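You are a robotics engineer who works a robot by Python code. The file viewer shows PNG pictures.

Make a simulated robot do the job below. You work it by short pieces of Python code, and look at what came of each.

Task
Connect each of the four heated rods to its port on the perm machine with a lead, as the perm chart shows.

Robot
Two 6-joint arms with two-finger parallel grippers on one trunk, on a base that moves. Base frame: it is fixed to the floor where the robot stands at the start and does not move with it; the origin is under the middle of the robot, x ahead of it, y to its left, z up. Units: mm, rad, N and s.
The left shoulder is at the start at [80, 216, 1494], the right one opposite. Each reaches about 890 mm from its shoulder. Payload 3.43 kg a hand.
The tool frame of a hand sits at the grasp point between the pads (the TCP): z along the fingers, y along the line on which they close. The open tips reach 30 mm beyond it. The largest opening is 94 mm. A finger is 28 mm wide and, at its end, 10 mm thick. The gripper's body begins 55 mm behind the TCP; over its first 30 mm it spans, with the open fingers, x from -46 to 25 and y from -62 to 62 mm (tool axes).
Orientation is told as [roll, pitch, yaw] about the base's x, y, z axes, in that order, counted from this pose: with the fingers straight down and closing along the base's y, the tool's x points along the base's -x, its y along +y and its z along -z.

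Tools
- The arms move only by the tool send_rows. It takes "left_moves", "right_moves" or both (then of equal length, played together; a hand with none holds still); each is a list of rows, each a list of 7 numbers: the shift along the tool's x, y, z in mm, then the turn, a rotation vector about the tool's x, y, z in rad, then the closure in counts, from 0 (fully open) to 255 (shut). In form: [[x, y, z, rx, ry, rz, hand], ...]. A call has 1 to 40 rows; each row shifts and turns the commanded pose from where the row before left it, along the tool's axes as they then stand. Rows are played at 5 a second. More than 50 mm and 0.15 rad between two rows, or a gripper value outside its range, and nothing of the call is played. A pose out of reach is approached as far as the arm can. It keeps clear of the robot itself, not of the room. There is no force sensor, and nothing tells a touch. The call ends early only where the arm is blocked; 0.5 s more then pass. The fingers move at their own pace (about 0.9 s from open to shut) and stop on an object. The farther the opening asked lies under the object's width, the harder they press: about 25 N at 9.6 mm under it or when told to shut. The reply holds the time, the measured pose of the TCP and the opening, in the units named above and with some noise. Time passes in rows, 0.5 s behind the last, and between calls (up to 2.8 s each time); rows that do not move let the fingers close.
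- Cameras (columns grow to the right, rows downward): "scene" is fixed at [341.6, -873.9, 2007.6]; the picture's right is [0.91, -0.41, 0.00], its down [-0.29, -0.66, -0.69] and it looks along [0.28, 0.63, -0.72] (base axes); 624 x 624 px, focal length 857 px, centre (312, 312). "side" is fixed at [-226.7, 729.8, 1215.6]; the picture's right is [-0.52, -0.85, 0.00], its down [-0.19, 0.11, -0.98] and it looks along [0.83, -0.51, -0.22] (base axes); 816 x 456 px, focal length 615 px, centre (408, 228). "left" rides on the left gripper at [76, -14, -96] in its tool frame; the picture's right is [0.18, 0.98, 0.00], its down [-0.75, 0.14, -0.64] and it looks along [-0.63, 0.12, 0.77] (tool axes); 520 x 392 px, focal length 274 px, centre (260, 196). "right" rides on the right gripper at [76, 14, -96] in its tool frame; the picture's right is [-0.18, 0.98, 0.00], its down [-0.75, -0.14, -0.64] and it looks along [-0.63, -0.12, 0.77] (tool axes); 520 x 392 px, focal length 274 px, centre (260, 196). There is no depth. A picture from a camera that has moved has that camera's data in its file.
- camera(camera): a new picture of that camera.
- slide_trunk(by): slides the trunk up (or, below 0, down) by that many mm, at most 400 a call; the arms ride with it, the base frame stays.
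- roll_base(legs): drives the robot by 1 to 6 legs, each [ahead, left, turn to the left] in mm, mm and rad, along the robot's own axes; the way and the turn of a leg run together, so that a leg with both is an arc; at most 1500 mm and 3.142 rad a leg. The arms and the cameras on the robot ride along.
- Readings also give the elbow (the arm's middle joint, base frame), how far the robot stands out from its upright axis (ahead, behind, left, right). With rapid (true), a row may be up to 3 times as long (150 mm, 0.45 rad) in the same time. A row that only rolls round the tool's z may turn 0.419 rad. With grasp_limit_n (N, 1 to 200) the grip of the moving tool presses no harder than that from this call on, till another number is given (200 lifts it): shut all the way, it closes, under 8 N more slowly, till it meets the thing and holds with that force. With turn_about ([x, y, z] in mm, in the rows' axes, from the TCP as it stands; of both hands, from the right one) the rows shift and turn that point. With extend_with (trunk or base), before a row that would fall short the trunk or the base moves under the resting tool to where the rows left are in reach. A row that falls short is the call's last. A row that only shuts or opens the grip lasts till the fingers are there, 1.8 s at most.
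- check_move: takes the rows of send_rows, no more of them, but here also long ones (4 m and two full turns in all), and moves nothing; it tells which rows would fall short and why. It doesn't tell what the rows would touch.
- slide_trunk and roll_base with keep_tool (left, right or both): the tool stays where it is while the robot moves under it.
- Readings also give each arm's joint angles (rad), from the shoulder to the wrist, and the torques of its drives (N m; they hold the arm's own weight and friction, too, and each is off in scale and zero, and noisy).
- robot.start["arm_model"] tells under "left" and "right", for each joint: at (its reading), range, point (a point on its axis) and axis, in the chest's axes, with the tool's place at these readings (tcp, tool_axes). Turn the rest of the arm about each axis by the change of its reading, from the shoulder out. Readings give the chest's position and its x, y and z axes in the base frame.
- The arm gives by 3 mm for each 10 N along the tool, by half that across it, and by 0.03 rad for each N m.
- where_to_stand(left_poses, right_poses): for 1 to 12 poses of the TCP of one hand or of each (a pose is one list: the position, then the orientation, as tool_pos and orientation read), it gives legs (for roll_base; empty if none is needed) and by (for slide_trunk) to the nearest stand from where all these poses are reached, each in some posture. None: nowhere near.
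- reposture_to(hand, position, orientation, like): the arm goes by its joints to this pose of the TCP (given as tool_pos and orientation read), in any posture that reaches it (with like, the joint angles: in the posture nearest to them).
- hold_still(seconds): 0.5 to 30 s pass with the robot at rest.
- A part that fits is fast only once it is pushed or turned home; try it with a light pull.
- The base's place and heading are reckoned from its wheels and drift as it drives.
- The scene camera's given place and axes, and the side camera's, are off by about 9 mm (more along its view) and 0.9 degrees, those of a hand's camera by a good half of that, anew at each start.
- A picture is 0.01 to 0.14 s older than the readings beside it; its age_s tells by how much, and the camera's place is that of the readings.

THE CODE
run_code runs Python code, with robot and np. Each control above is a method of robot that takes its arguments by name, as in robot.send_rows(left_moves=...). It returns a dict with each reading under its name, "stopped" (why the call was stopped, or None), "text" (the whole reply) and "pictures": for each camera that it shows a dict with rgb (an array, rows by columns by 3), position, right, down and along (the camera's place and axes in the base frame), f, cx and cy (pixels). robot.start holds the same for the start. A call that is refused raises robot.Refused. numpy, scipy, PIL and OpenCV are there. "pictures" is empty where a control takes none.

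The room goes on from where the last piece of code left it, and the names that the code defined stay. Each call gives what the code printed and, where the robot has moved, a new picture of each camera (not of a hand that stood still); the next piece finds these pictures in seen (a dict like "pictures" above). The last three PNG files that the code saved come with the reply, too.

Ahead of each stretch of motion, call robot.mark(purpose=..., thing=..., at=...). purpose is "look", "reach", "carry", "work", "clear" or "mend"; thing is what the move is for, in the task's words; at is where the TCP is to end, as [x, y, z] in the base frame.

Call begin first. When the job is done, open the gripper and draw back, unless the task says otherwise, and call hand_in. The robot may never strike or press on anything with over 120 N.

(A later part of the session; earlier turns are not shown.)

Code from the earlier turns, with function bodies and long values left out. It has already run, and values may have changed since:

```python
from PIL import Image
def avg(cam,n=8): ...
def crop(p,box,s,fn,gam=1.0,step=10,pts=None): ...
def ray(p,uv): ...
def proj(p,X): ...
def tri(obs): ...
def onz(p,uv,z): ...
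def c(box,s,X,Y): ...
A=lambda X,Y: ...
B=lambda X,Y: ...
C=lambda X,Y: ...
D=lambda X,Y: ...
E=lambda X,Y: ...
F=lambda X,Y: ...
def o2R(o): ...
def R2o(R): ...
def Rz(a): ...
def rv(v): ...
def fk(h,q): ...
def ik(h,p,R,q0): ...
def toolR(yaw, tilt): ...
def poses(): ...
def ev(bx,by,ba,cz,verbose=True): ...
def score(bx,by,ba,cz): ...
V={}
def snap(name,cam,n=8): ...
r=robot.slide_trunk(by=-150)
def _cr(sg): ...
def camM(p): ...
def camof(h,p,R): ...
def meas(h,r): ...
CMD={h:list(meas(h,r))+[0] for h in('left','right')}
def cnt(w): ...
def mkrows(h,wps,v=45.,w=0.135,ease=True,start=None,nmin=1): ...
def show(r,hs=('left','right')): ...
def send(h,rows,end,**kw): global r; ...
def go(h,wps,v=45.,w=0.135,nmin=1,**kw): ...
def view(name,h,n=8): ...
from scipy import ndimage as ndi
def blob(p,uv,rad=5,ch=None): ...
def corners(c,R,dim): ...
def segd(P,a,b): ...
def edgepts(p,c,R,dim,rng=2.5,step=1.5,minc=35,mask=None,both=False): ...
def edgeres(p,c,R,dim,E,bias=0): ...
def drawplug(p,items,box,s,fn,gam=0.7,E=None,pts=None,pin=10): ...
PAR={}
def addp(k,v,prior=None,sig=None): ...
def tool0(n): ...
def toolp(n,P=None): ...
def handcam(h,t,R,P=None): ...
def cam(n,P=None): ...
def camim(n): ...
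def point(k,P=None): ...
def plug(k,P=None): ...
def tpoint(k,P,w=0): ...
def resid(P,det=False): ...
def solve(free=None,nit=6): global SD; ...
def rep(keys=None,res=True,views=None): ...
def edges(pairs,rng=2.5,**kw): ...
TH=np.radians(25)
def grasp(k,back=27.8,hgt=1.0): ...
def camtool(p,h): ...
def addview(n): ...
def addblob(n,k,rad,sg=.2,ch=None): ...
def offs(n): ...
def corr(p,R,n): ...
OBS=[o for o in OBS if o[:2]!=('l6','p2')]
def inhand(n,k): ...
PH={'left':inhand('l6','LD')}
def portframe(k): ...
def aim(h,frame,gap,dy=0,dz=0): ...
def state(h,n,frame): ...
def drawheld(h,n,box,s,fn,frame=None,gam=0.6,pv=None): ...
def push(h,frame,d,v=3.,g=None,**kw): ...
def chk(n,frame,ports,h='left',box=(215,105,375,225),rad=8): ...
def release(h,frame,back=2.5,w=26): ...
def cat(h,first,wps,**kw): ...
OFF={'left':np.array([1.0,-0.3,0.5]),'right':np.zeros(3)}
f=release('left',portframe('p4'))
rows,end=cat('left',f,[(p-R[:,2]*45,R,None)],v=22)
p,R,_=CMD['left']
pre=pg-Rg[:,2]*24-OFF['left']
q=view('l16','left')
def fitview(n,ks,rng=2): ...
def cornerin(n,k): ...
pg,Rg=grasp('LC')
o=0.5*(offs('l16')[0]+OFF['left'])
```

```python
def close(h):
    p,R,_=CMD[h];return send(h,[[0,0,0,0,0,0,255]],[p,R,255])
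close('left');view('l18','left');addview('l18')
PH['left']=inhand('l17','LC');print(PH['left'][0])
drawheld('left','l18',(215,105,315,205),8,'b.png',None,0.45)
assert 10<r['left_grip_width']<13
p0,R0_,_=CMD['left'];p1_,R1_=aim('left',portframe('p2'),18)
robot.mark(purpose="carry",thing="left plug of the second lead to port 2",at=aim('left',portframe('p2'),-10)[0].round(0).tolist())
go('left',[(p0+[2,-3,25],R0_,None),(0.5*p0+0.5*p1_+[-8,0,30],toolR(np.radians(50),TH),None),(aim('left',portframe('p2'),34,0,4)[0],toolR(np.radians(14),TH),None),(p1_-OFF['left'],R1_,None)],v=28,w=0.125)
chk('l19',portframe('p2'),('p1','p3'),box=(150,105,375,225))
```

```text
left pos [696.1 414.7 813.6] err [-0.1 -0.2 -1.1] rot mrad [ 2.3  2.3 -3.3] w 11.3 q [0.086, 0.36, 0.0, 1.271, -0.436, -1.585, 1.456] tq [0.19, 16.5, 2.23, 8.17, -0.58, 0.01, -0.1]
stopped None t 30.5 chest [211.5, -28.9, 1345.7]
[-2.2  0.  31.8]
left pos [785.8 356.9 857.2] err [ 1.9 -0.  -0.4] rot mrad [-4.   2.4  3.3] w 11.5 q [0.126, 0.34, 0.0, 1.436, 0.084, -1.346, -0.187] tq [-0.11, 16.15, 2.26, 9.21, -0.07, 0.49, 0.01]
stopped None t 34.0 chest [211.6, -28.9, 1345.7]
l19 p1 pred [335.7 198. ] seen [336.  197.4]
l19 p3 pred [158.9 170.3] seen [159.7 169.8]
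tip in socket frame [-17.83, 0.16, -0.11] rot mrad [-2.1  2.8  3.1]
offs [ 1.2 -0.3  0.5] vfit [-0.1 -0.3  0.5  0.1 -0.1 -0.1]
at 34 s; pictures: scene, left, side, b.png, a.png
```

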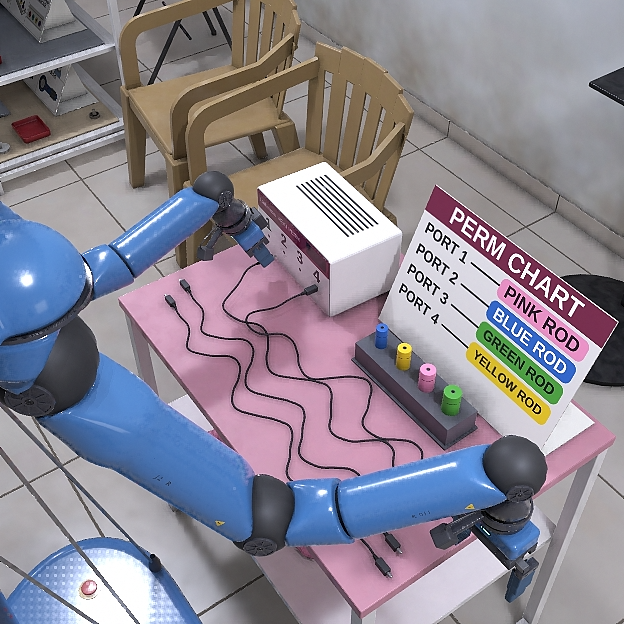

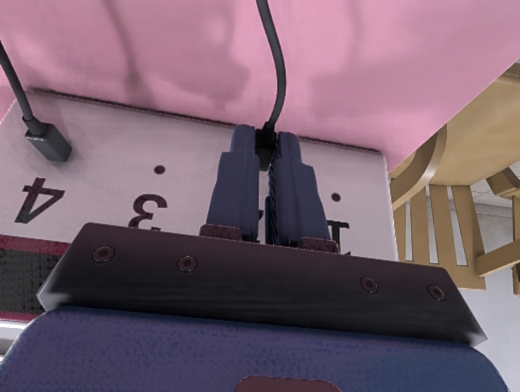

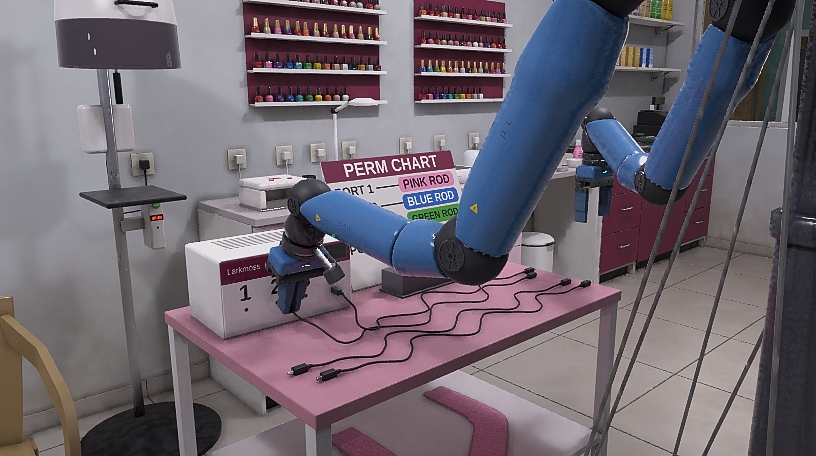

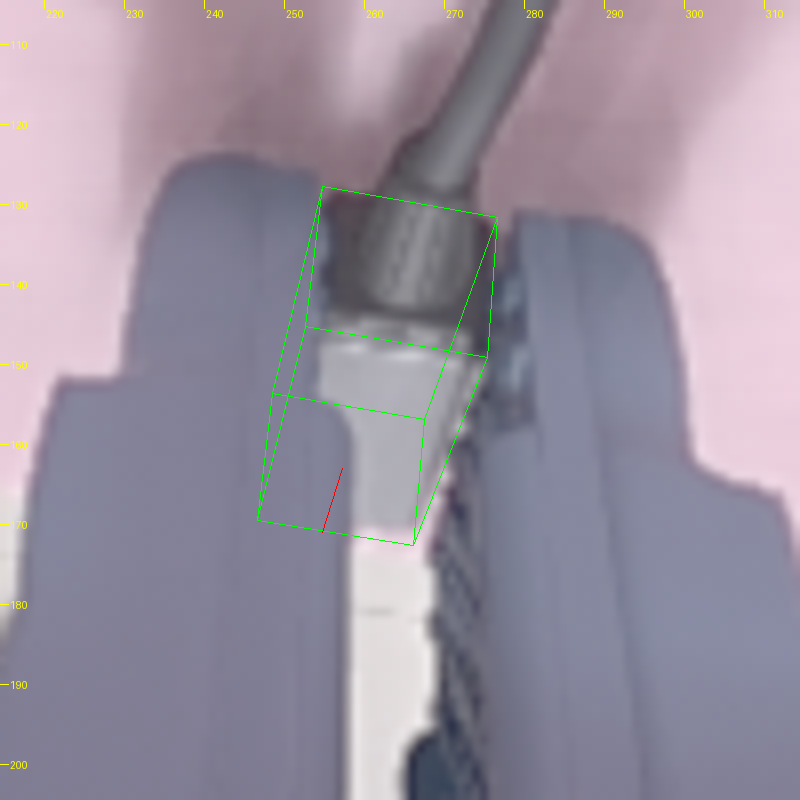

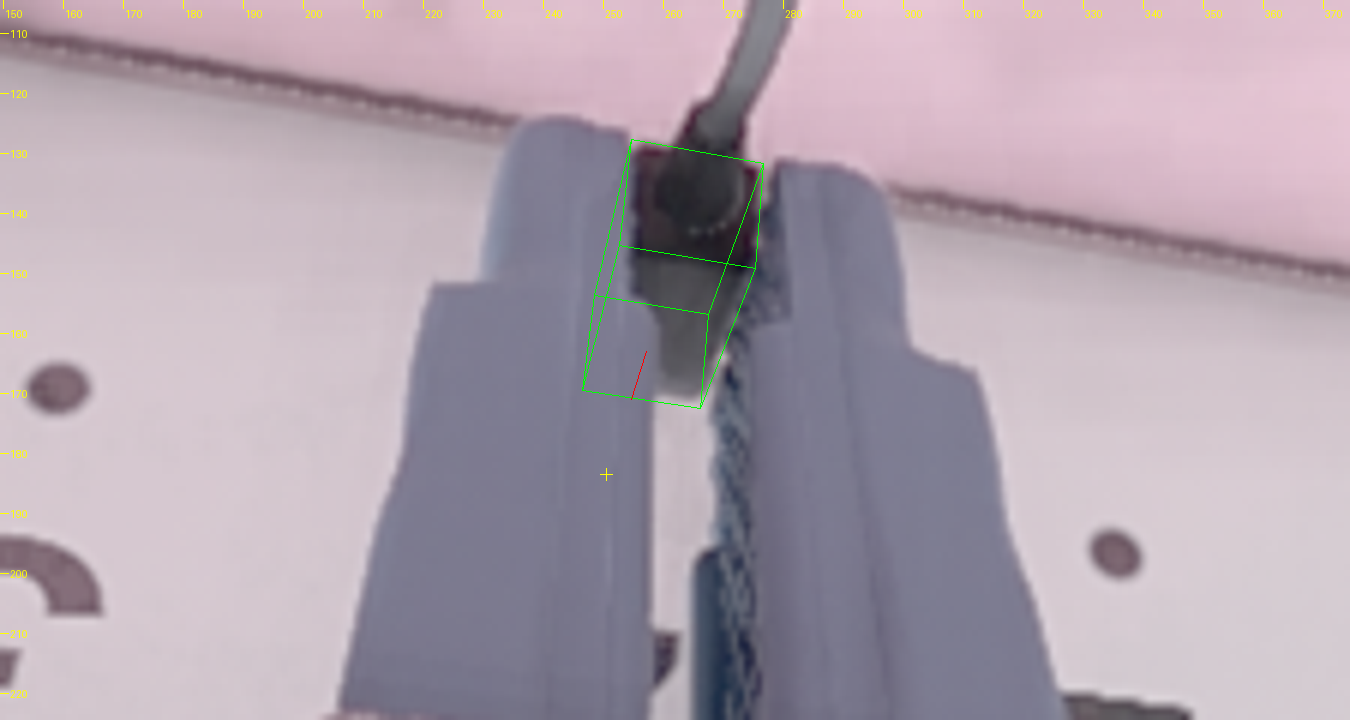

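```python
push('left',portframe('p2'),[15.3,-0.16,0.1],v=8)
e,a=chk('l20',portframe('p2'),('p1','p3'),box=(130,105,375,225),rad=9)
```

```text
left pos [800.9 358.6 858. ] err [ 1.8 -0.1  0.3] rot mrad [-2.2  2.6  5.1] w 11.5 q [0.12, 0.382, 0.0, 1.372, 0.08, -1.326, -0.182] tq [0.44, 16.72, 1.94, 8.99, 0.04, 0.54, -0.01]
stopped None t 34.9 chest [211.7, -28.9, 1345.7]
l20 p1 pred [345.4 187.8] seen [345.5 188.2]
l20 p3 pred [155.3 156.9] seen [156.4 157.7]
tip in socket frame [-3.03, -0.16, 0.24] rot mrad [-1.8  1.6  4.8]
offs [ 0.7 -0.6  0.7] vfit [-0.7 -0.6  0.1  0.5  0.1 -0.4]
at 35 s; pictures: scene, left, side, a.png
```

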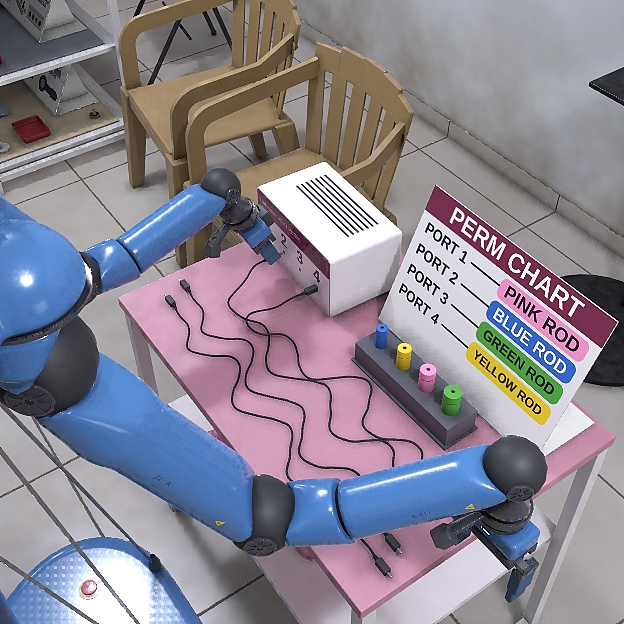

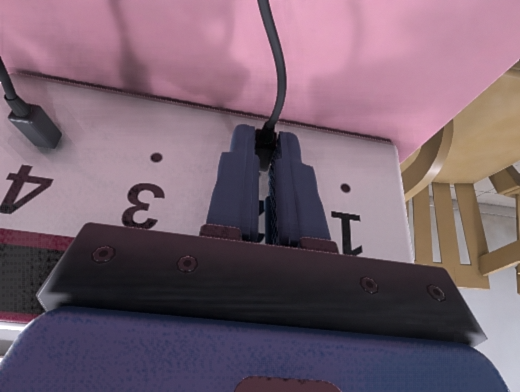

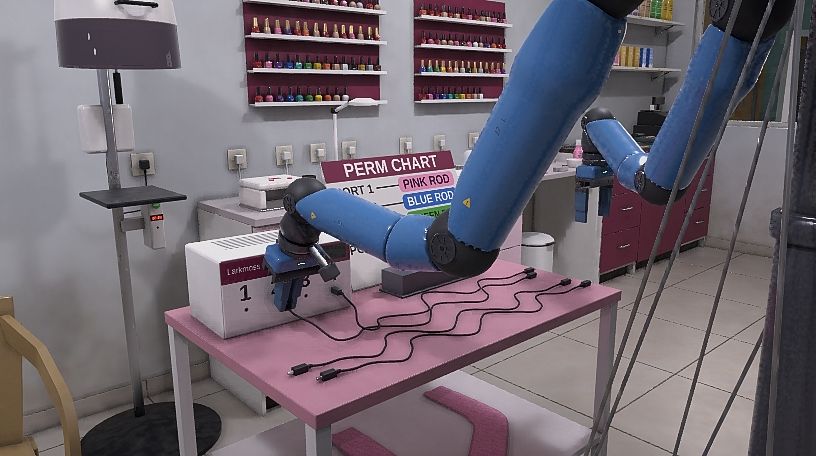

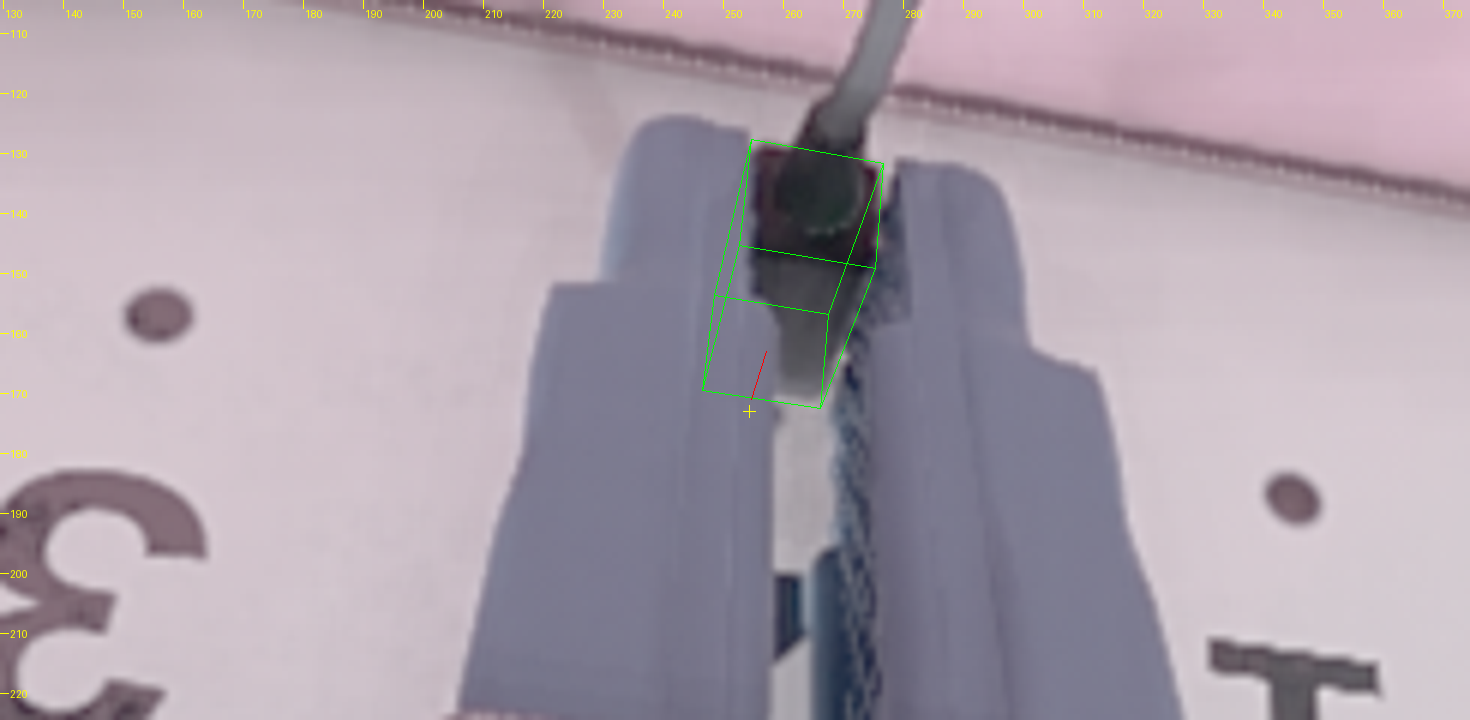

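```python
robot.mark(purpose="work",thing="press the plug into port 2",at=aim('left',portframe('p2'),-10)[0].round(0).tolist())
push('left',portframe('p2'),[-e[0]+10.3+9.7,-e[1],-e[2]],v=2.8)
e,a=chk('l21',portframe('p2'),('p1','p3'),box=(130,105,375,225),rad=10)
```

```text
left pos [814.3 360.7 857.9] err [-7.6 -1.1  0.4] rot mrad [-6.7 16.2  1.9] w 11.5 q [0.113, 0.445, 0.0, 1.274, 0.075, -1.307, -0.178] tq [-0.97, 25.31, 2.22, 10.16, 0.5, 4.08, 0.03]
stopped None t 37.1 chest [206.7, -30.7, 1343.6]
l21 p1 pred [355.9 179.6] seen [355.2 179.3]
l21 p3 pred [152.8 145.8] seen [152.3 145.7]
tip in socket frame [10.3, -0.13, -0.08] rot mrad [-3.2 17.1  1.7]
offs [-8.6 -0.5  1.2] vfit [-0.2  0.3  0.2  0.2  0.   0. ]
at 37 s; pictures: scene, right, left, side, a.png
```

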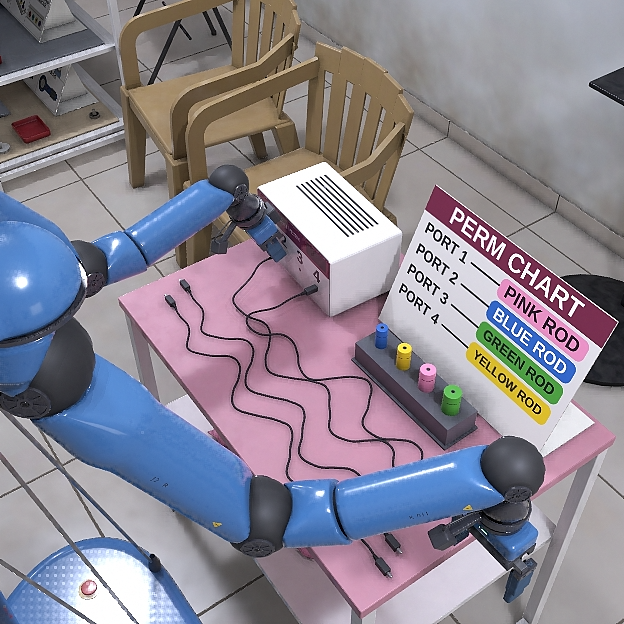

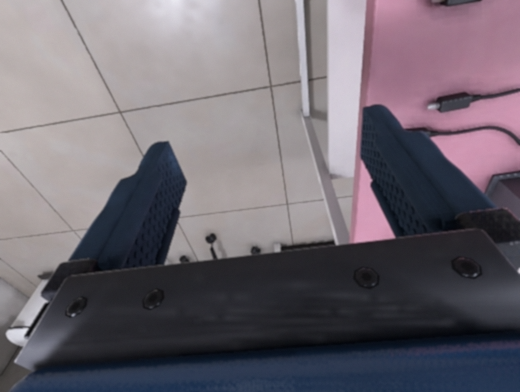

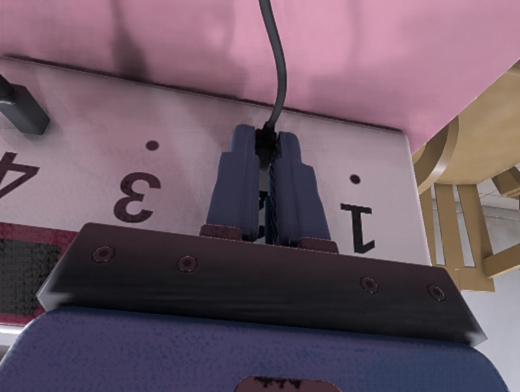

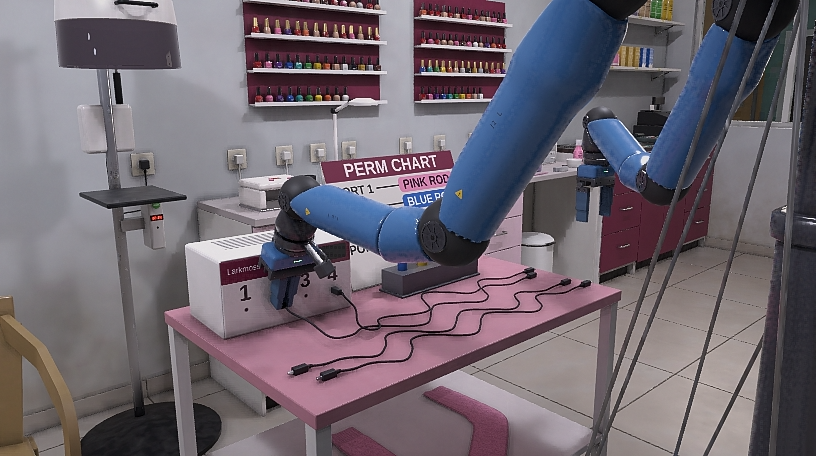

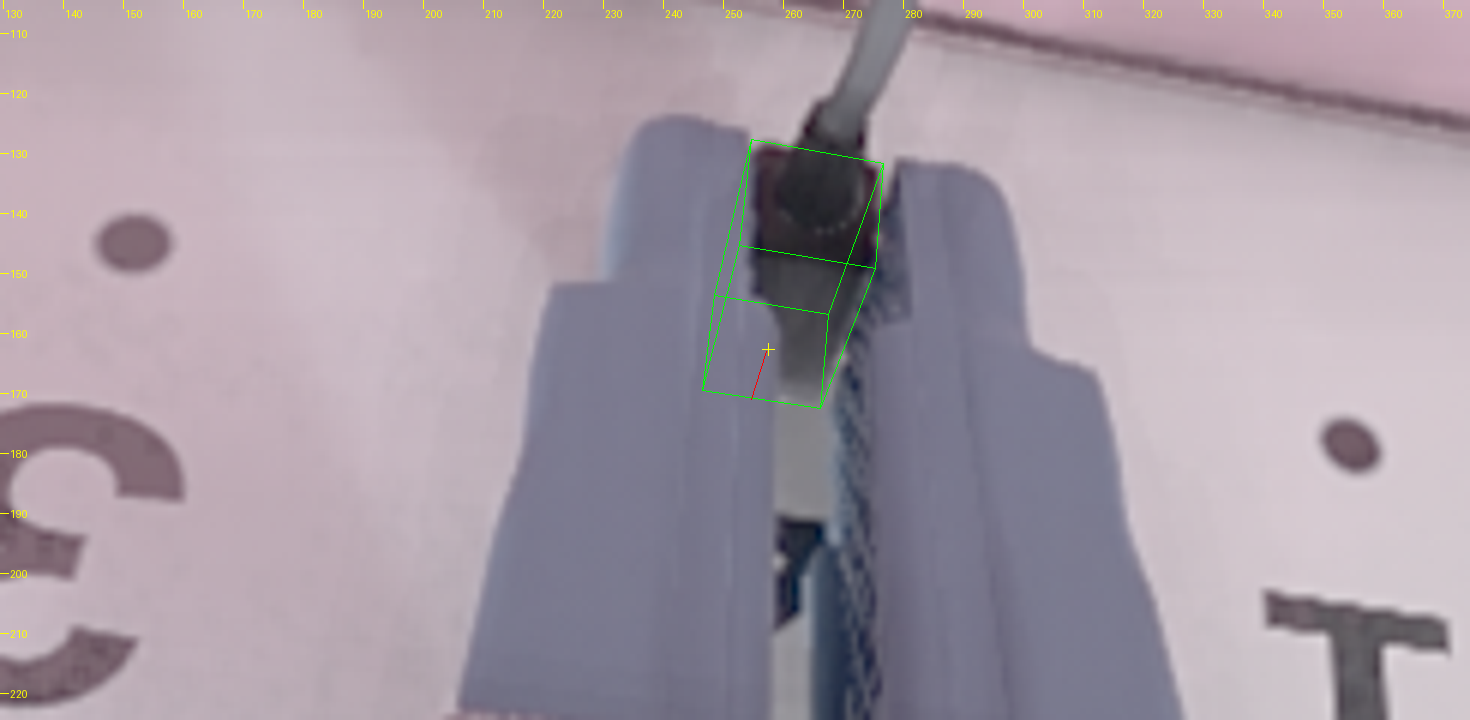

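```python
robot.mark(purpose="work",thing="light pull on the plug in port 2",at=aim('left',portframe('p2'),-10)[0].round(0).tolist())
push('left',portframe('p2'),[-12.8,0,0],v=3)
e,a=chk('l22',portframe('p2'),('p1','p3'),box=(130,105,375,225),rad=10)
```

```text
left pos [814.  360.1 858.4] err [ 4.8 -0.   0.9] rot mrad [ 0.8 -6.   4. ] w 11.5 q [0.115, 0.415, 0.0, 1.319, 0.079, -1.299, -0.178] tq [-0.58, 14.58, 2.19, 7.5, 0.12, -0.67, 0.0]
stopped None t 38.3 chest [212.5, -27.0, 1345.4]
l22 p1 pred [355.8 180. ] seen [355.1 179.4]
l22 p3 pred [151.6 146.2] seen [152.2 146. ]
tip in socket frame [10.29, -0.15, 0.04] rot mrad [-0.4 -6.3  4.5]
offs [ 3.5 -0.7  0.4] vfit [-0.8 -0.1  0.7  0.5  0.1 -0.2]
at 38 s; pictures: scene, right, side, a.png
```

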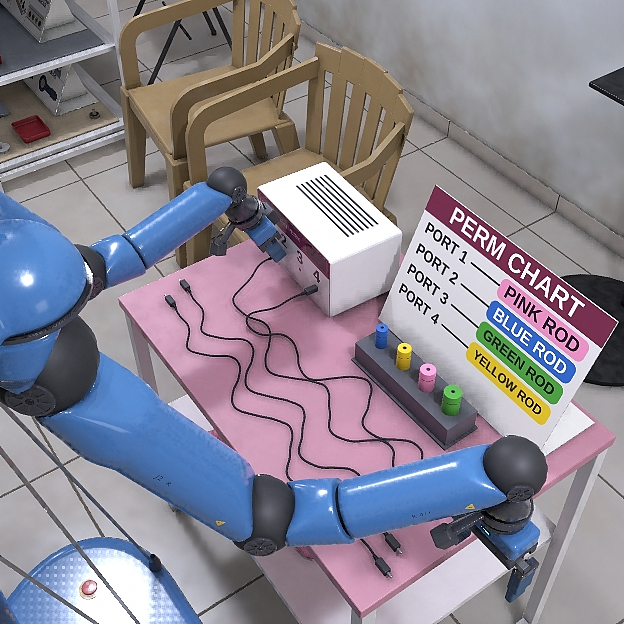

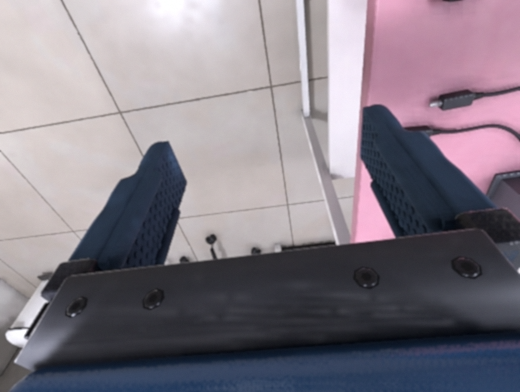

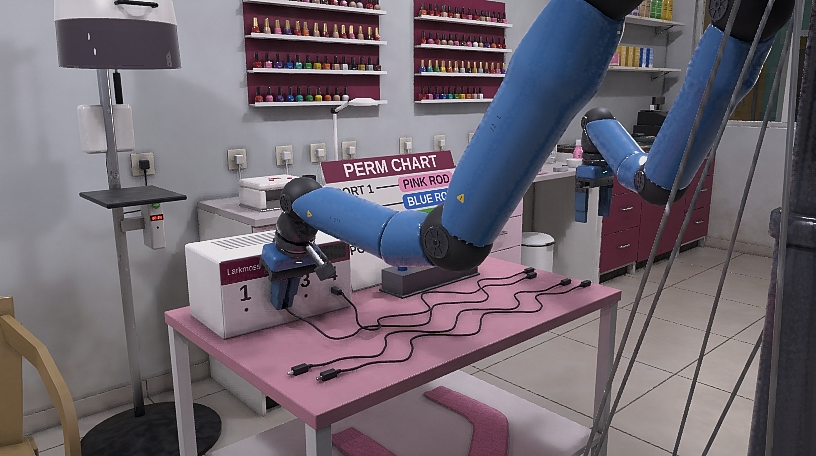

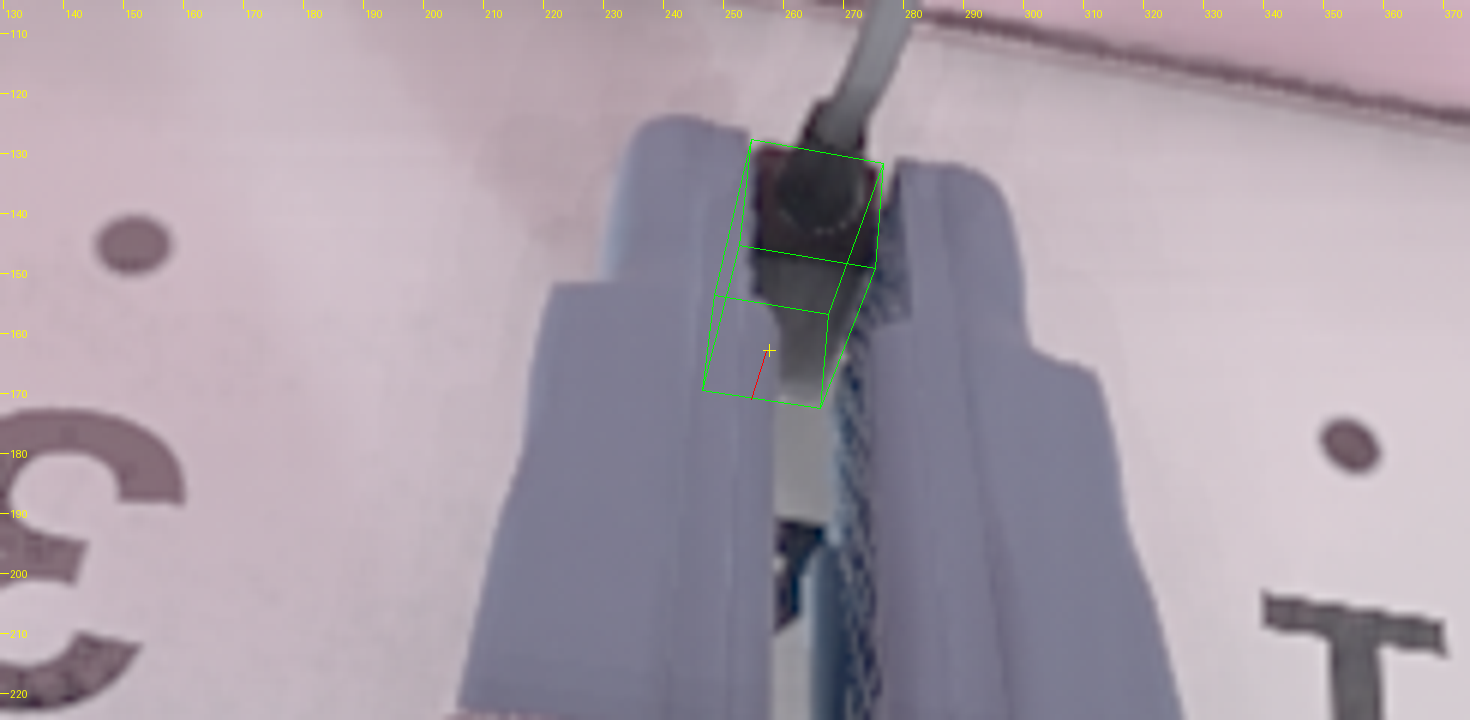

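```python
robot.mark(purpose="clear",thing="plug in port 2",at=(CMD['left'][0]-CMD['left'][1][:,2]*45).round(0).tolist())
f=release('left',portframe('p2'));p,R,_=f[1]
rows,end=cat('left',f,[(p-R[:,2]*45,R,None)],v=22)
send('left',rows,end);q=view('l23','left');addview('l23')
crop(q,(20,20,420,230),3,'a.png',0.6)
pg,Rg=grasp('LB',hgt=1.3)
robot.mark(purpose="reach",thing="left plug of the third lead",at=pg.round(0).tolist())
p,R,_=CMD['left'];pre=pg-Rg[:,2]*24
go('left',[(0.5*(p+pre)+[0,-5,22],toolR(np.radians(58),TH),None),(pg-Rg[:,2]*50,toolR(np.radians(92),TH),None),(pre,Rg,None)],v=35,w=0.13);q=view('l24','left');addview('l24')
drawplug(camim('l24'),[plug(k) for k in('LA','LB')],(200,50,460,210),5,'b.png')
```

```text
left pos [793.  359.3 898.9] err [0.2 1.3 0.7] rot mrad [ 3.9 -1.6 -2.3] w 26.3 q [0.122, 0.379, 0.0, 1.506, 0.077, -1.454, -0.183] tq [0.34, 16.62, 2.25, 8.64, 0.01, 0.45, 0.02]
stopped None t 40.2 chest [211.0, -27.0, 1345.0]
left pos [638.2 378.1 836.5] err [-0.1  0.  -0.5] rot mrad [ 1.8 -0.6 -1.5] w 26.3 q [0.037, 0.162, 0.0, 1.616, -0.443, -1.724, 1.414] tq [0.48, 13.27, 2.2, 8.3, -0.62, -0.04, -0.04]
stopped None t 43.4 chest [211.0, -27.0, 1345.0]
at 43 s; pictures: scene, left, side, a.png, b.png
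```

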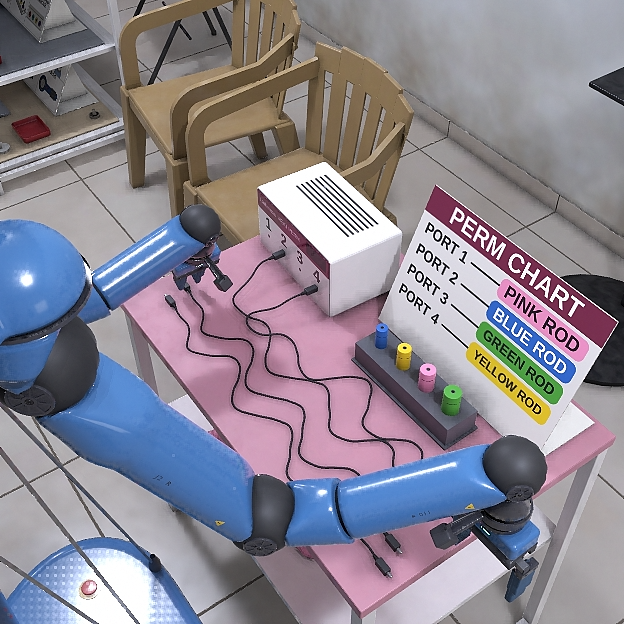

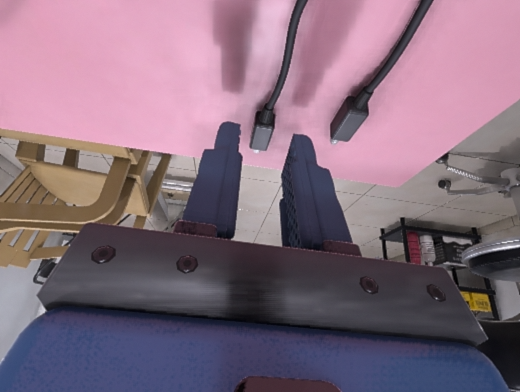

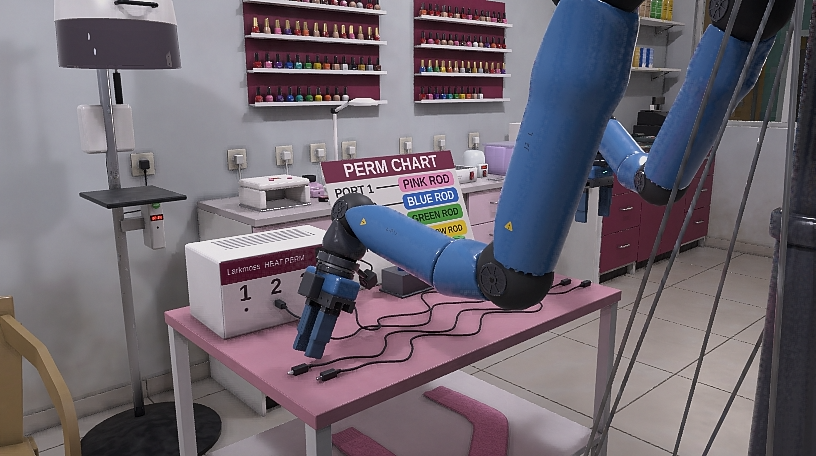

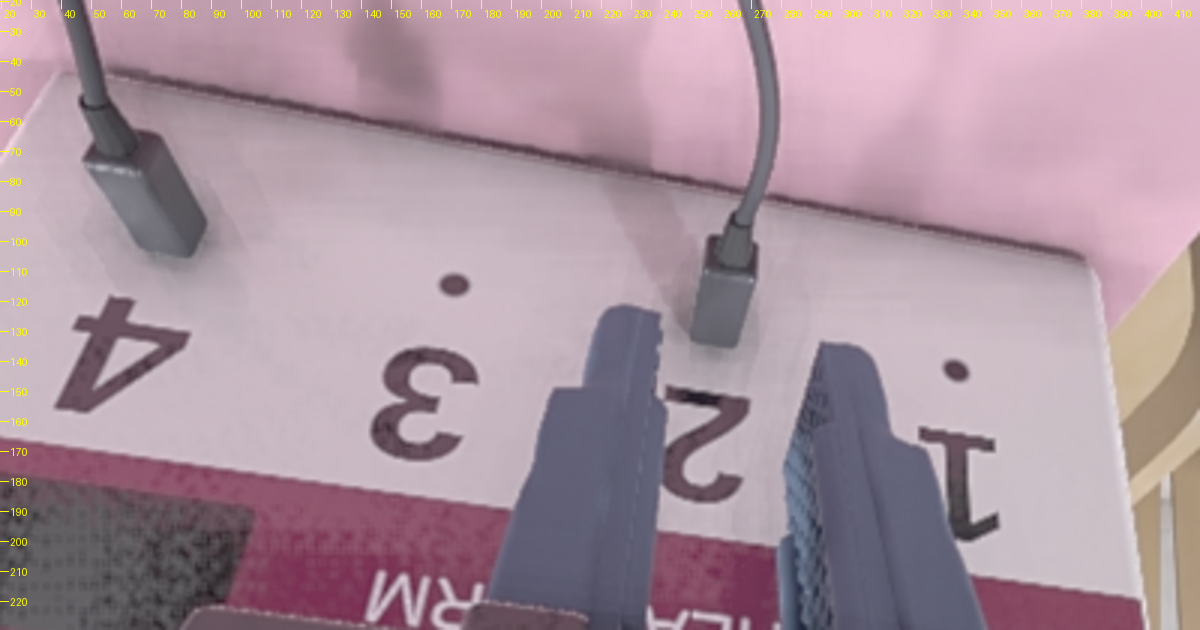

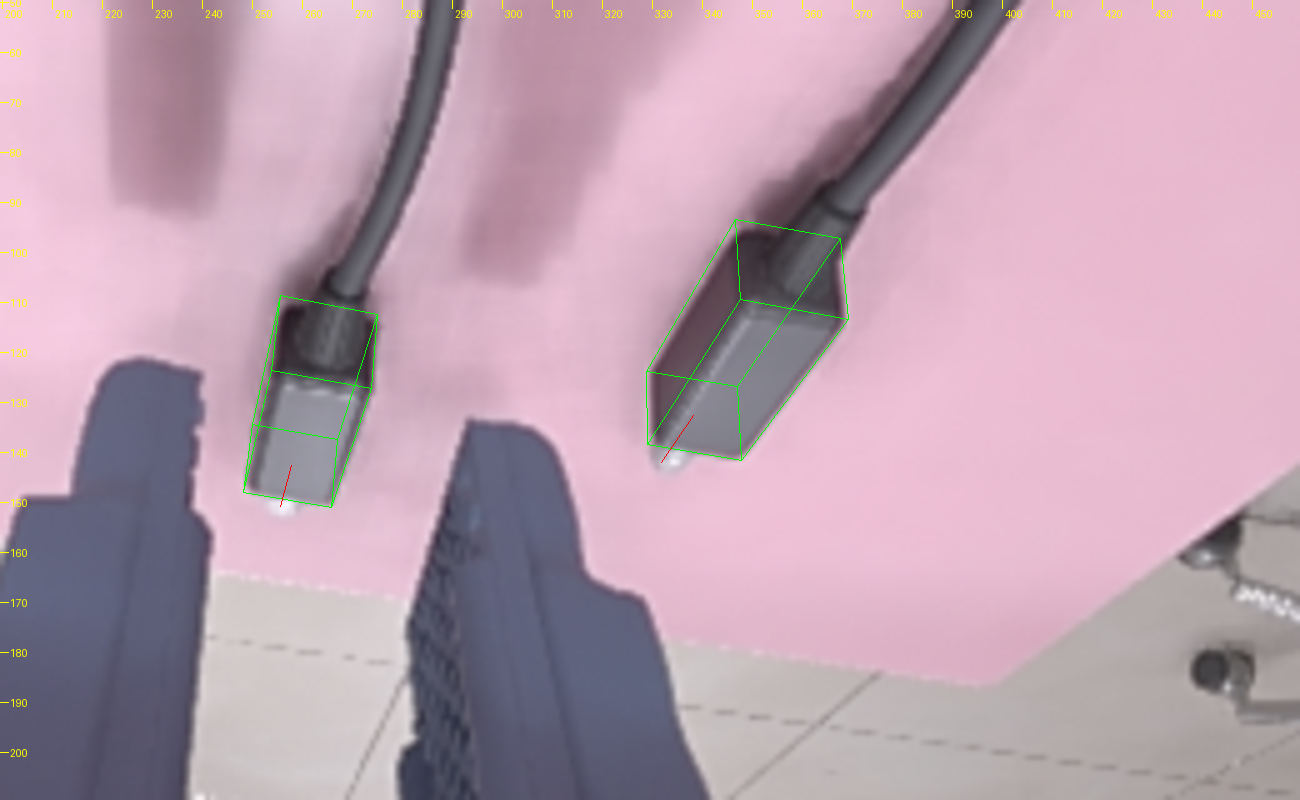

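```python
fitview('l24',['LB','LA']);cornerin('l24','LB')
pg,Rg=grasp('LB',hgt=1.3);o=0.6*offs('l24')[0]
go('left',[(pg-o,Rg,None)],v=12);view('l25','left');addview('l25')
fitview('l25',['LB','LA'],3);cornerin('l25','LB')
drawplug(camim('l25'),[plug(k) for k in('LA','LB')],(200,80,460,220),5,'b.png')
# digit marks
for n,ks in(('l15',('p2','p3')),('l23',('p1','p3'))):
    for k in ks: addblob(n,k,8,.15)
    solve(lambda k:k=='v_'+n)
def digit(n,i,save=None):
    X,Rp=portframe('p%d'%i);c_=cam(n)
    ys=np.arange(-14,14,.25);zs=np.arange(11,45,.25);Y,Z=np.meshgrid(ys,zs)
    U=proj(c_,X+np.stack([0*Y,Y,Z],-1)@Rp.T)
    g=ndi.map_coordinates(np.asarray(V[n]['rgb'],float).mean(2),[U[...,1]-.5,U[...,0]-.5],order=3)
    bg=ndi.gaussian_filter(ndi.grey_closing(g,size=(33,33)),4)
    w=np.clip((1-g/bg-0.2)/0.2,0,1)
    return np.array([0,(w*Y).sum()/w.sum(),(w*Z).sum()/w.sum()]),w.sum()/16,g[::-1,::-1]
ims=[]
for n,i in[('l20',1),('l21',1),('l22',1),('l9',2),('l10',2),('l11',2),('l3',2),('l15',2),('l21',3),('l22',3),('l23',3),('l23',4),('l15',4),('l19',4)]:
    d,ar,g=digit(n,i);print(n,i,np.round(d,2).tolist(),round(ar));ims.append(g)
Image.fromarray(np.clip(np.hstack(ims),0,255).astype(np.uint8)).save('c.png')
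```

```text
v_l24 [0.37, -0.24, -0.09, -0.12, -0.13, -0.06] +- [0.11, 0.19, 0.17, 1.17, 1.16, 1.14]
pl_LB [634.49, 403.08, 1720.81] +- [0.03, 0.05, 3.19]
pl_LA [592.86, 372.37, 1734.59] +- [0.04, 0.06, 4.11]
l24 LBe 0.32(48); l24 LAe 0.12(62)
corner in plug frame [-26.2  -0.3  17. ] offs [ 0.4 -0.8 -0.5]
left pos [636.6 387.1 813.5] err [ 0.1 -1.5 -2.1] rot mrad [ 1.9 -1.5  1.3] w 26.3 q [0.061, 0.159, 0.0, 1.55, -0.436, -1.651, 1.421] tq [0.0, 13.01, 1.85, 8.04, -0.55, 0.09, -0.03]
stopped None t 44.2 chest [210.8, -27.2, 1345.0]
v_l25 [0.65, -0.02, 1.07, -0.18, -0.38, -0.63] +- [0.09, 0.16, 0.13, 1.16, 1.14, 1.13]
pl_LB [634.48, 403.09, 1723.37] +- [0.03, 0.05, 2.72]
pl_LA [592.87, 372.36, 1733.64] +- [0.03, 0.05, 3.42]
l25 LBe 0.52(53); l25 LAe 0.14(69)
corner in plug frame [-16.5   0.1  -4.9] offs [ 0.3 -1.8 -1. ]
l15 p2 pred [414.4 158.8] seen [413.6 158.7]
l15 p3 pred [338.7 145.9] seen [338.  145.9]
l23 p1 pred [337.  143.7] seen [338.7 143.6]
l23 p3 pred [169.7 115.2] seen [171.5 115.1]
l20 1 [0.0, -1.96, 31.25] 295
l21 1 [0.0, -0.18, 30.11] 249
l22 1 [0.0, -0.25, 30.17] 250
l9 2 [0.0, -0.39, 30.58] 294
l10 2 [0.0, -0.42, 30.6] 294
l11 2 [0.0, -0.38, 30.59] 294
l3 2 [0.0, -0.01, 30.66] 294
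l15 2 [0.0, -0.36, 30.64] 290
l21 3 [0.0, -0.84, 31.2] 288
l22 3 [0.0, -0.9, 31.23] 289
l23 3 [0.0, -0.94, 31.24] 286
l23 4 [0.0, -0.73, 31.4] 297
l15 4 [0.0, -1.55, 30.09] 301
l19 4 [0.0, -0.65, 31.3] 299
at 44 s; pictures: scene, left, side, b.png, c.png
```

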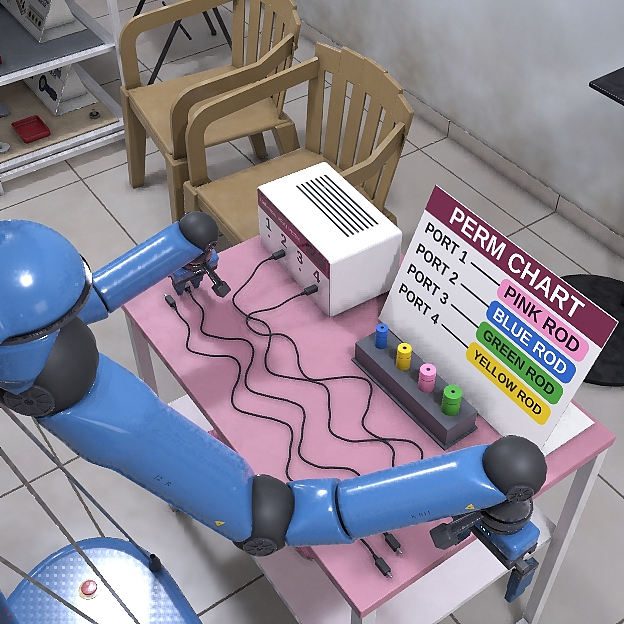

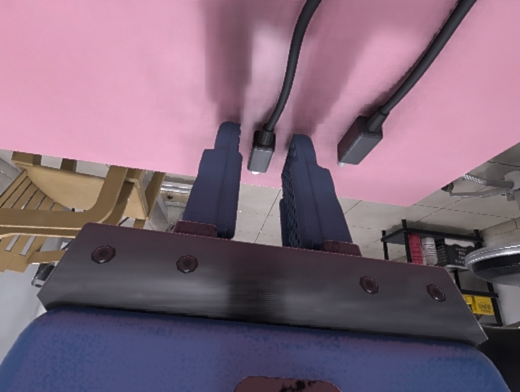

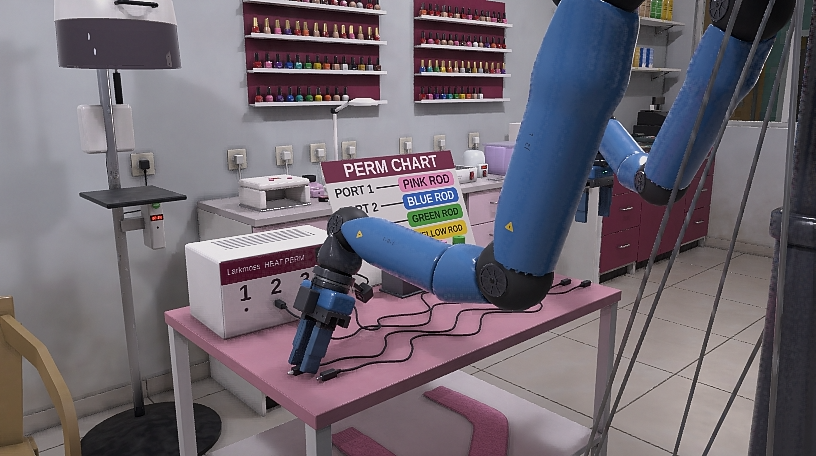

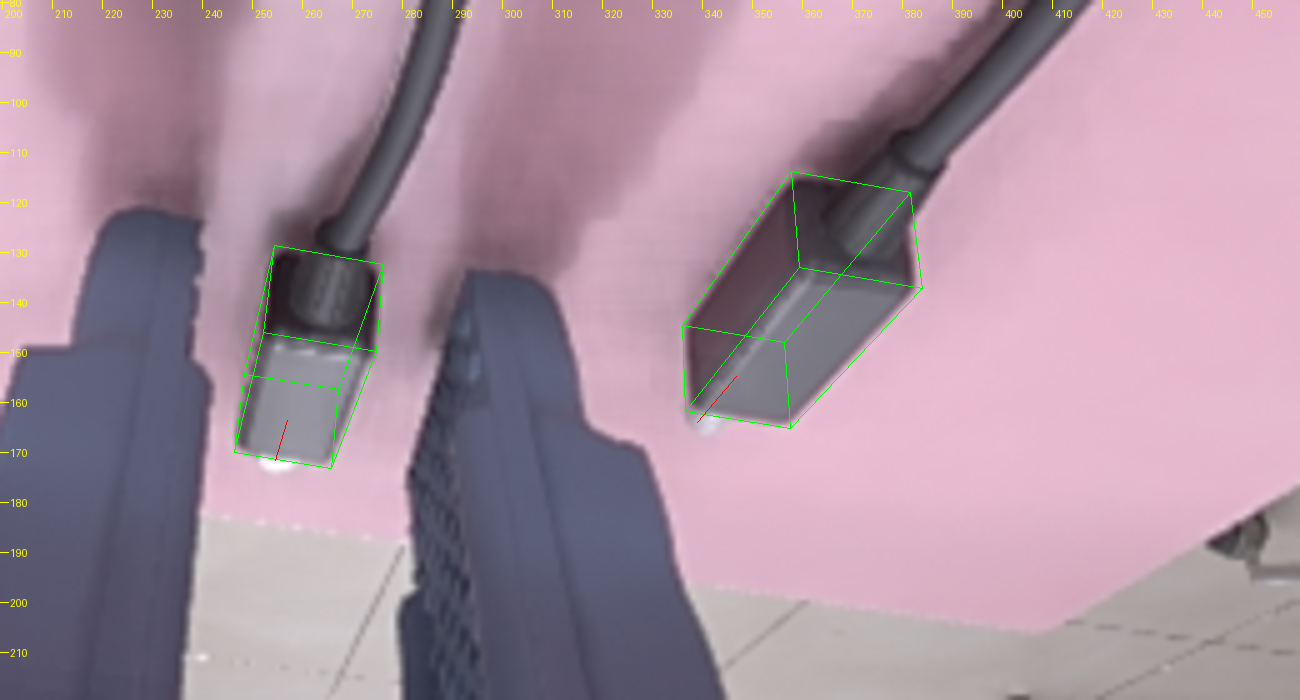

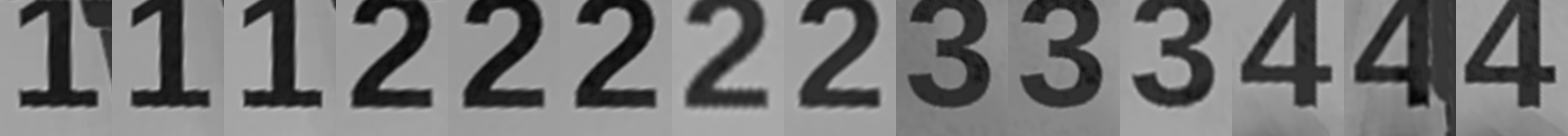

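```python
def digit(n,i):
    X,Rp=portframe('p%d'%i);c_=cam(n)
    ys=np.arange(-13,13,.25);zs=np.arange(15,49,.25);Y,Z=np.meshgrid(ys,zs)
    U=proj(c_,X+np.stack([0*Y,Y,Z],-1)@Rp.T)
    g=ndi.map_coordinates(np.asarray(V[n]['rgb'],float).mean(2),[U[...,1]-.5,U[...,0]-.5],order=3)
    bg=ndi.gaussian_filter(ndi.grey_closing(g,size=(33,33)),4)
    w=np.clip((1-g/bg-0.2)/0.2,0,1)
    return np.array([0,(w*Y).sum()/w.sum(),(w*Z).sum()/w.sum()]),w.sum()/16,g[::-1,::-1]
DG={}
for i,ns in{1:('l22',),2:('l9','l10','l11','l15'),3:('l21','l22','l23'),4:('l23','l19')}.items():
    ds=[digit(n,i)[:2] for n in ns];print(i,[(np.round(d,2).tolist(),round(a)) for d,a in ds]);DG[i]=np.mean([d for d,a in ds],0)
    X,Rp=portframe('p%d'%i);PAR['pt_g%d'%i]=X+Rp@DG[i]
def adddigit(n,i):
    d,a,g=digit(n,i);X,Rp=portframe('p%d'%i);OBS.append((n,'g%d'%i,proj(cam(n),X+Rp@d),.2));print('digit',i,d-DG[i],round(a))
close('left');view('l26','left');addview('l26')
PH['left']=inhand('l25','LB');print(PH['left'][0])
drawheld('left','l26',(215,105,315,205),8,'b.png',None,0.45)
assert 10<r['left_grip_width']<13
p0,R0_,_=CMD['left'];p1_,R1_=aim('left',portframe('p1'),18)
robot.mark(purpose="carry",thing="left plug of the third lead to port 1",at=aim('left',portframe('p1'),-10)[0].round(0).tolist())
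go('left',[(p0+[2,0,25],R0_,None),(0.5*p0+0.5*p1_+[-8,0,30],toolR(np.radians(50),TH),None),(aim('left',portframe('p1'),34,0,4)[0],toolR(np.radians(14),TH),None),(p1_-OFF['left'],R1_,None)],v=28,w=0.125)
chk('l27',portframe('p1'),('p3',),box=(20,105,330,235),rad=10)
```

```text
1 [([0.0, -0.26, 31.63], 275)]
2 [([0.0, -1.07, 33.2], 350), ([0.0, -0.56, 31.97], 323), ([0.0, -0.36, 31.71], 318), ([0.0, -0.34, 31.8], 315)]
3 [([0.0, -0.74, 32.33], 312), ([0.0, -0.8, 32.34], 312), ([0.0, -0.83, 32.42], 312)]
4 [([0.0, -0.91, 32.29], 318), ([0.0, -0.81, 32.14], 318)]
left pos [636.8 387.  813. ] err [ 0.3 -1.6 -2.6] rot mrad [ 1.9 -1.5  1.3] w 11.3 q [0.059, 0.161, 0.0, 1.546, -0.436, -1.649, 1.421] tq [0.09, 12.9, 2.53, 8.3, -0.64, 0.09, 0.02]
stopped None t 44.9 chest [210.9, -27.2, 1345.0]
[-3.   0.  32.5]
left pos [774.8 418.1 856.3] err [-0.3 -0.1 -1.6] rot mrad [-3.4 -1.7 -0.7] w 11.3 q [0.253, 0.377, 0.0, 1.375, 0.141, -1.335, -0.321] tq [0.41, 17.57, 2.14, 8.83, 0.13, 0.56, 0.02]
stopped None t 48.4 chest [211.0, -27.2, 1345.0]
l27 p3 pred [ 62.9 158.7] seen [ 63.  157.8]
tip in socket frame [-19.68, 0.05, -1.24] rot mrad [-4.1 -2.3 -0.5]
offs [-0.8 -0.2 -0.8] vfit [ 0.2  0.   0.5 -0.2 -0.2  0.1]
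at 48 s; pictures: scene, left, side, b.png, a.png
```

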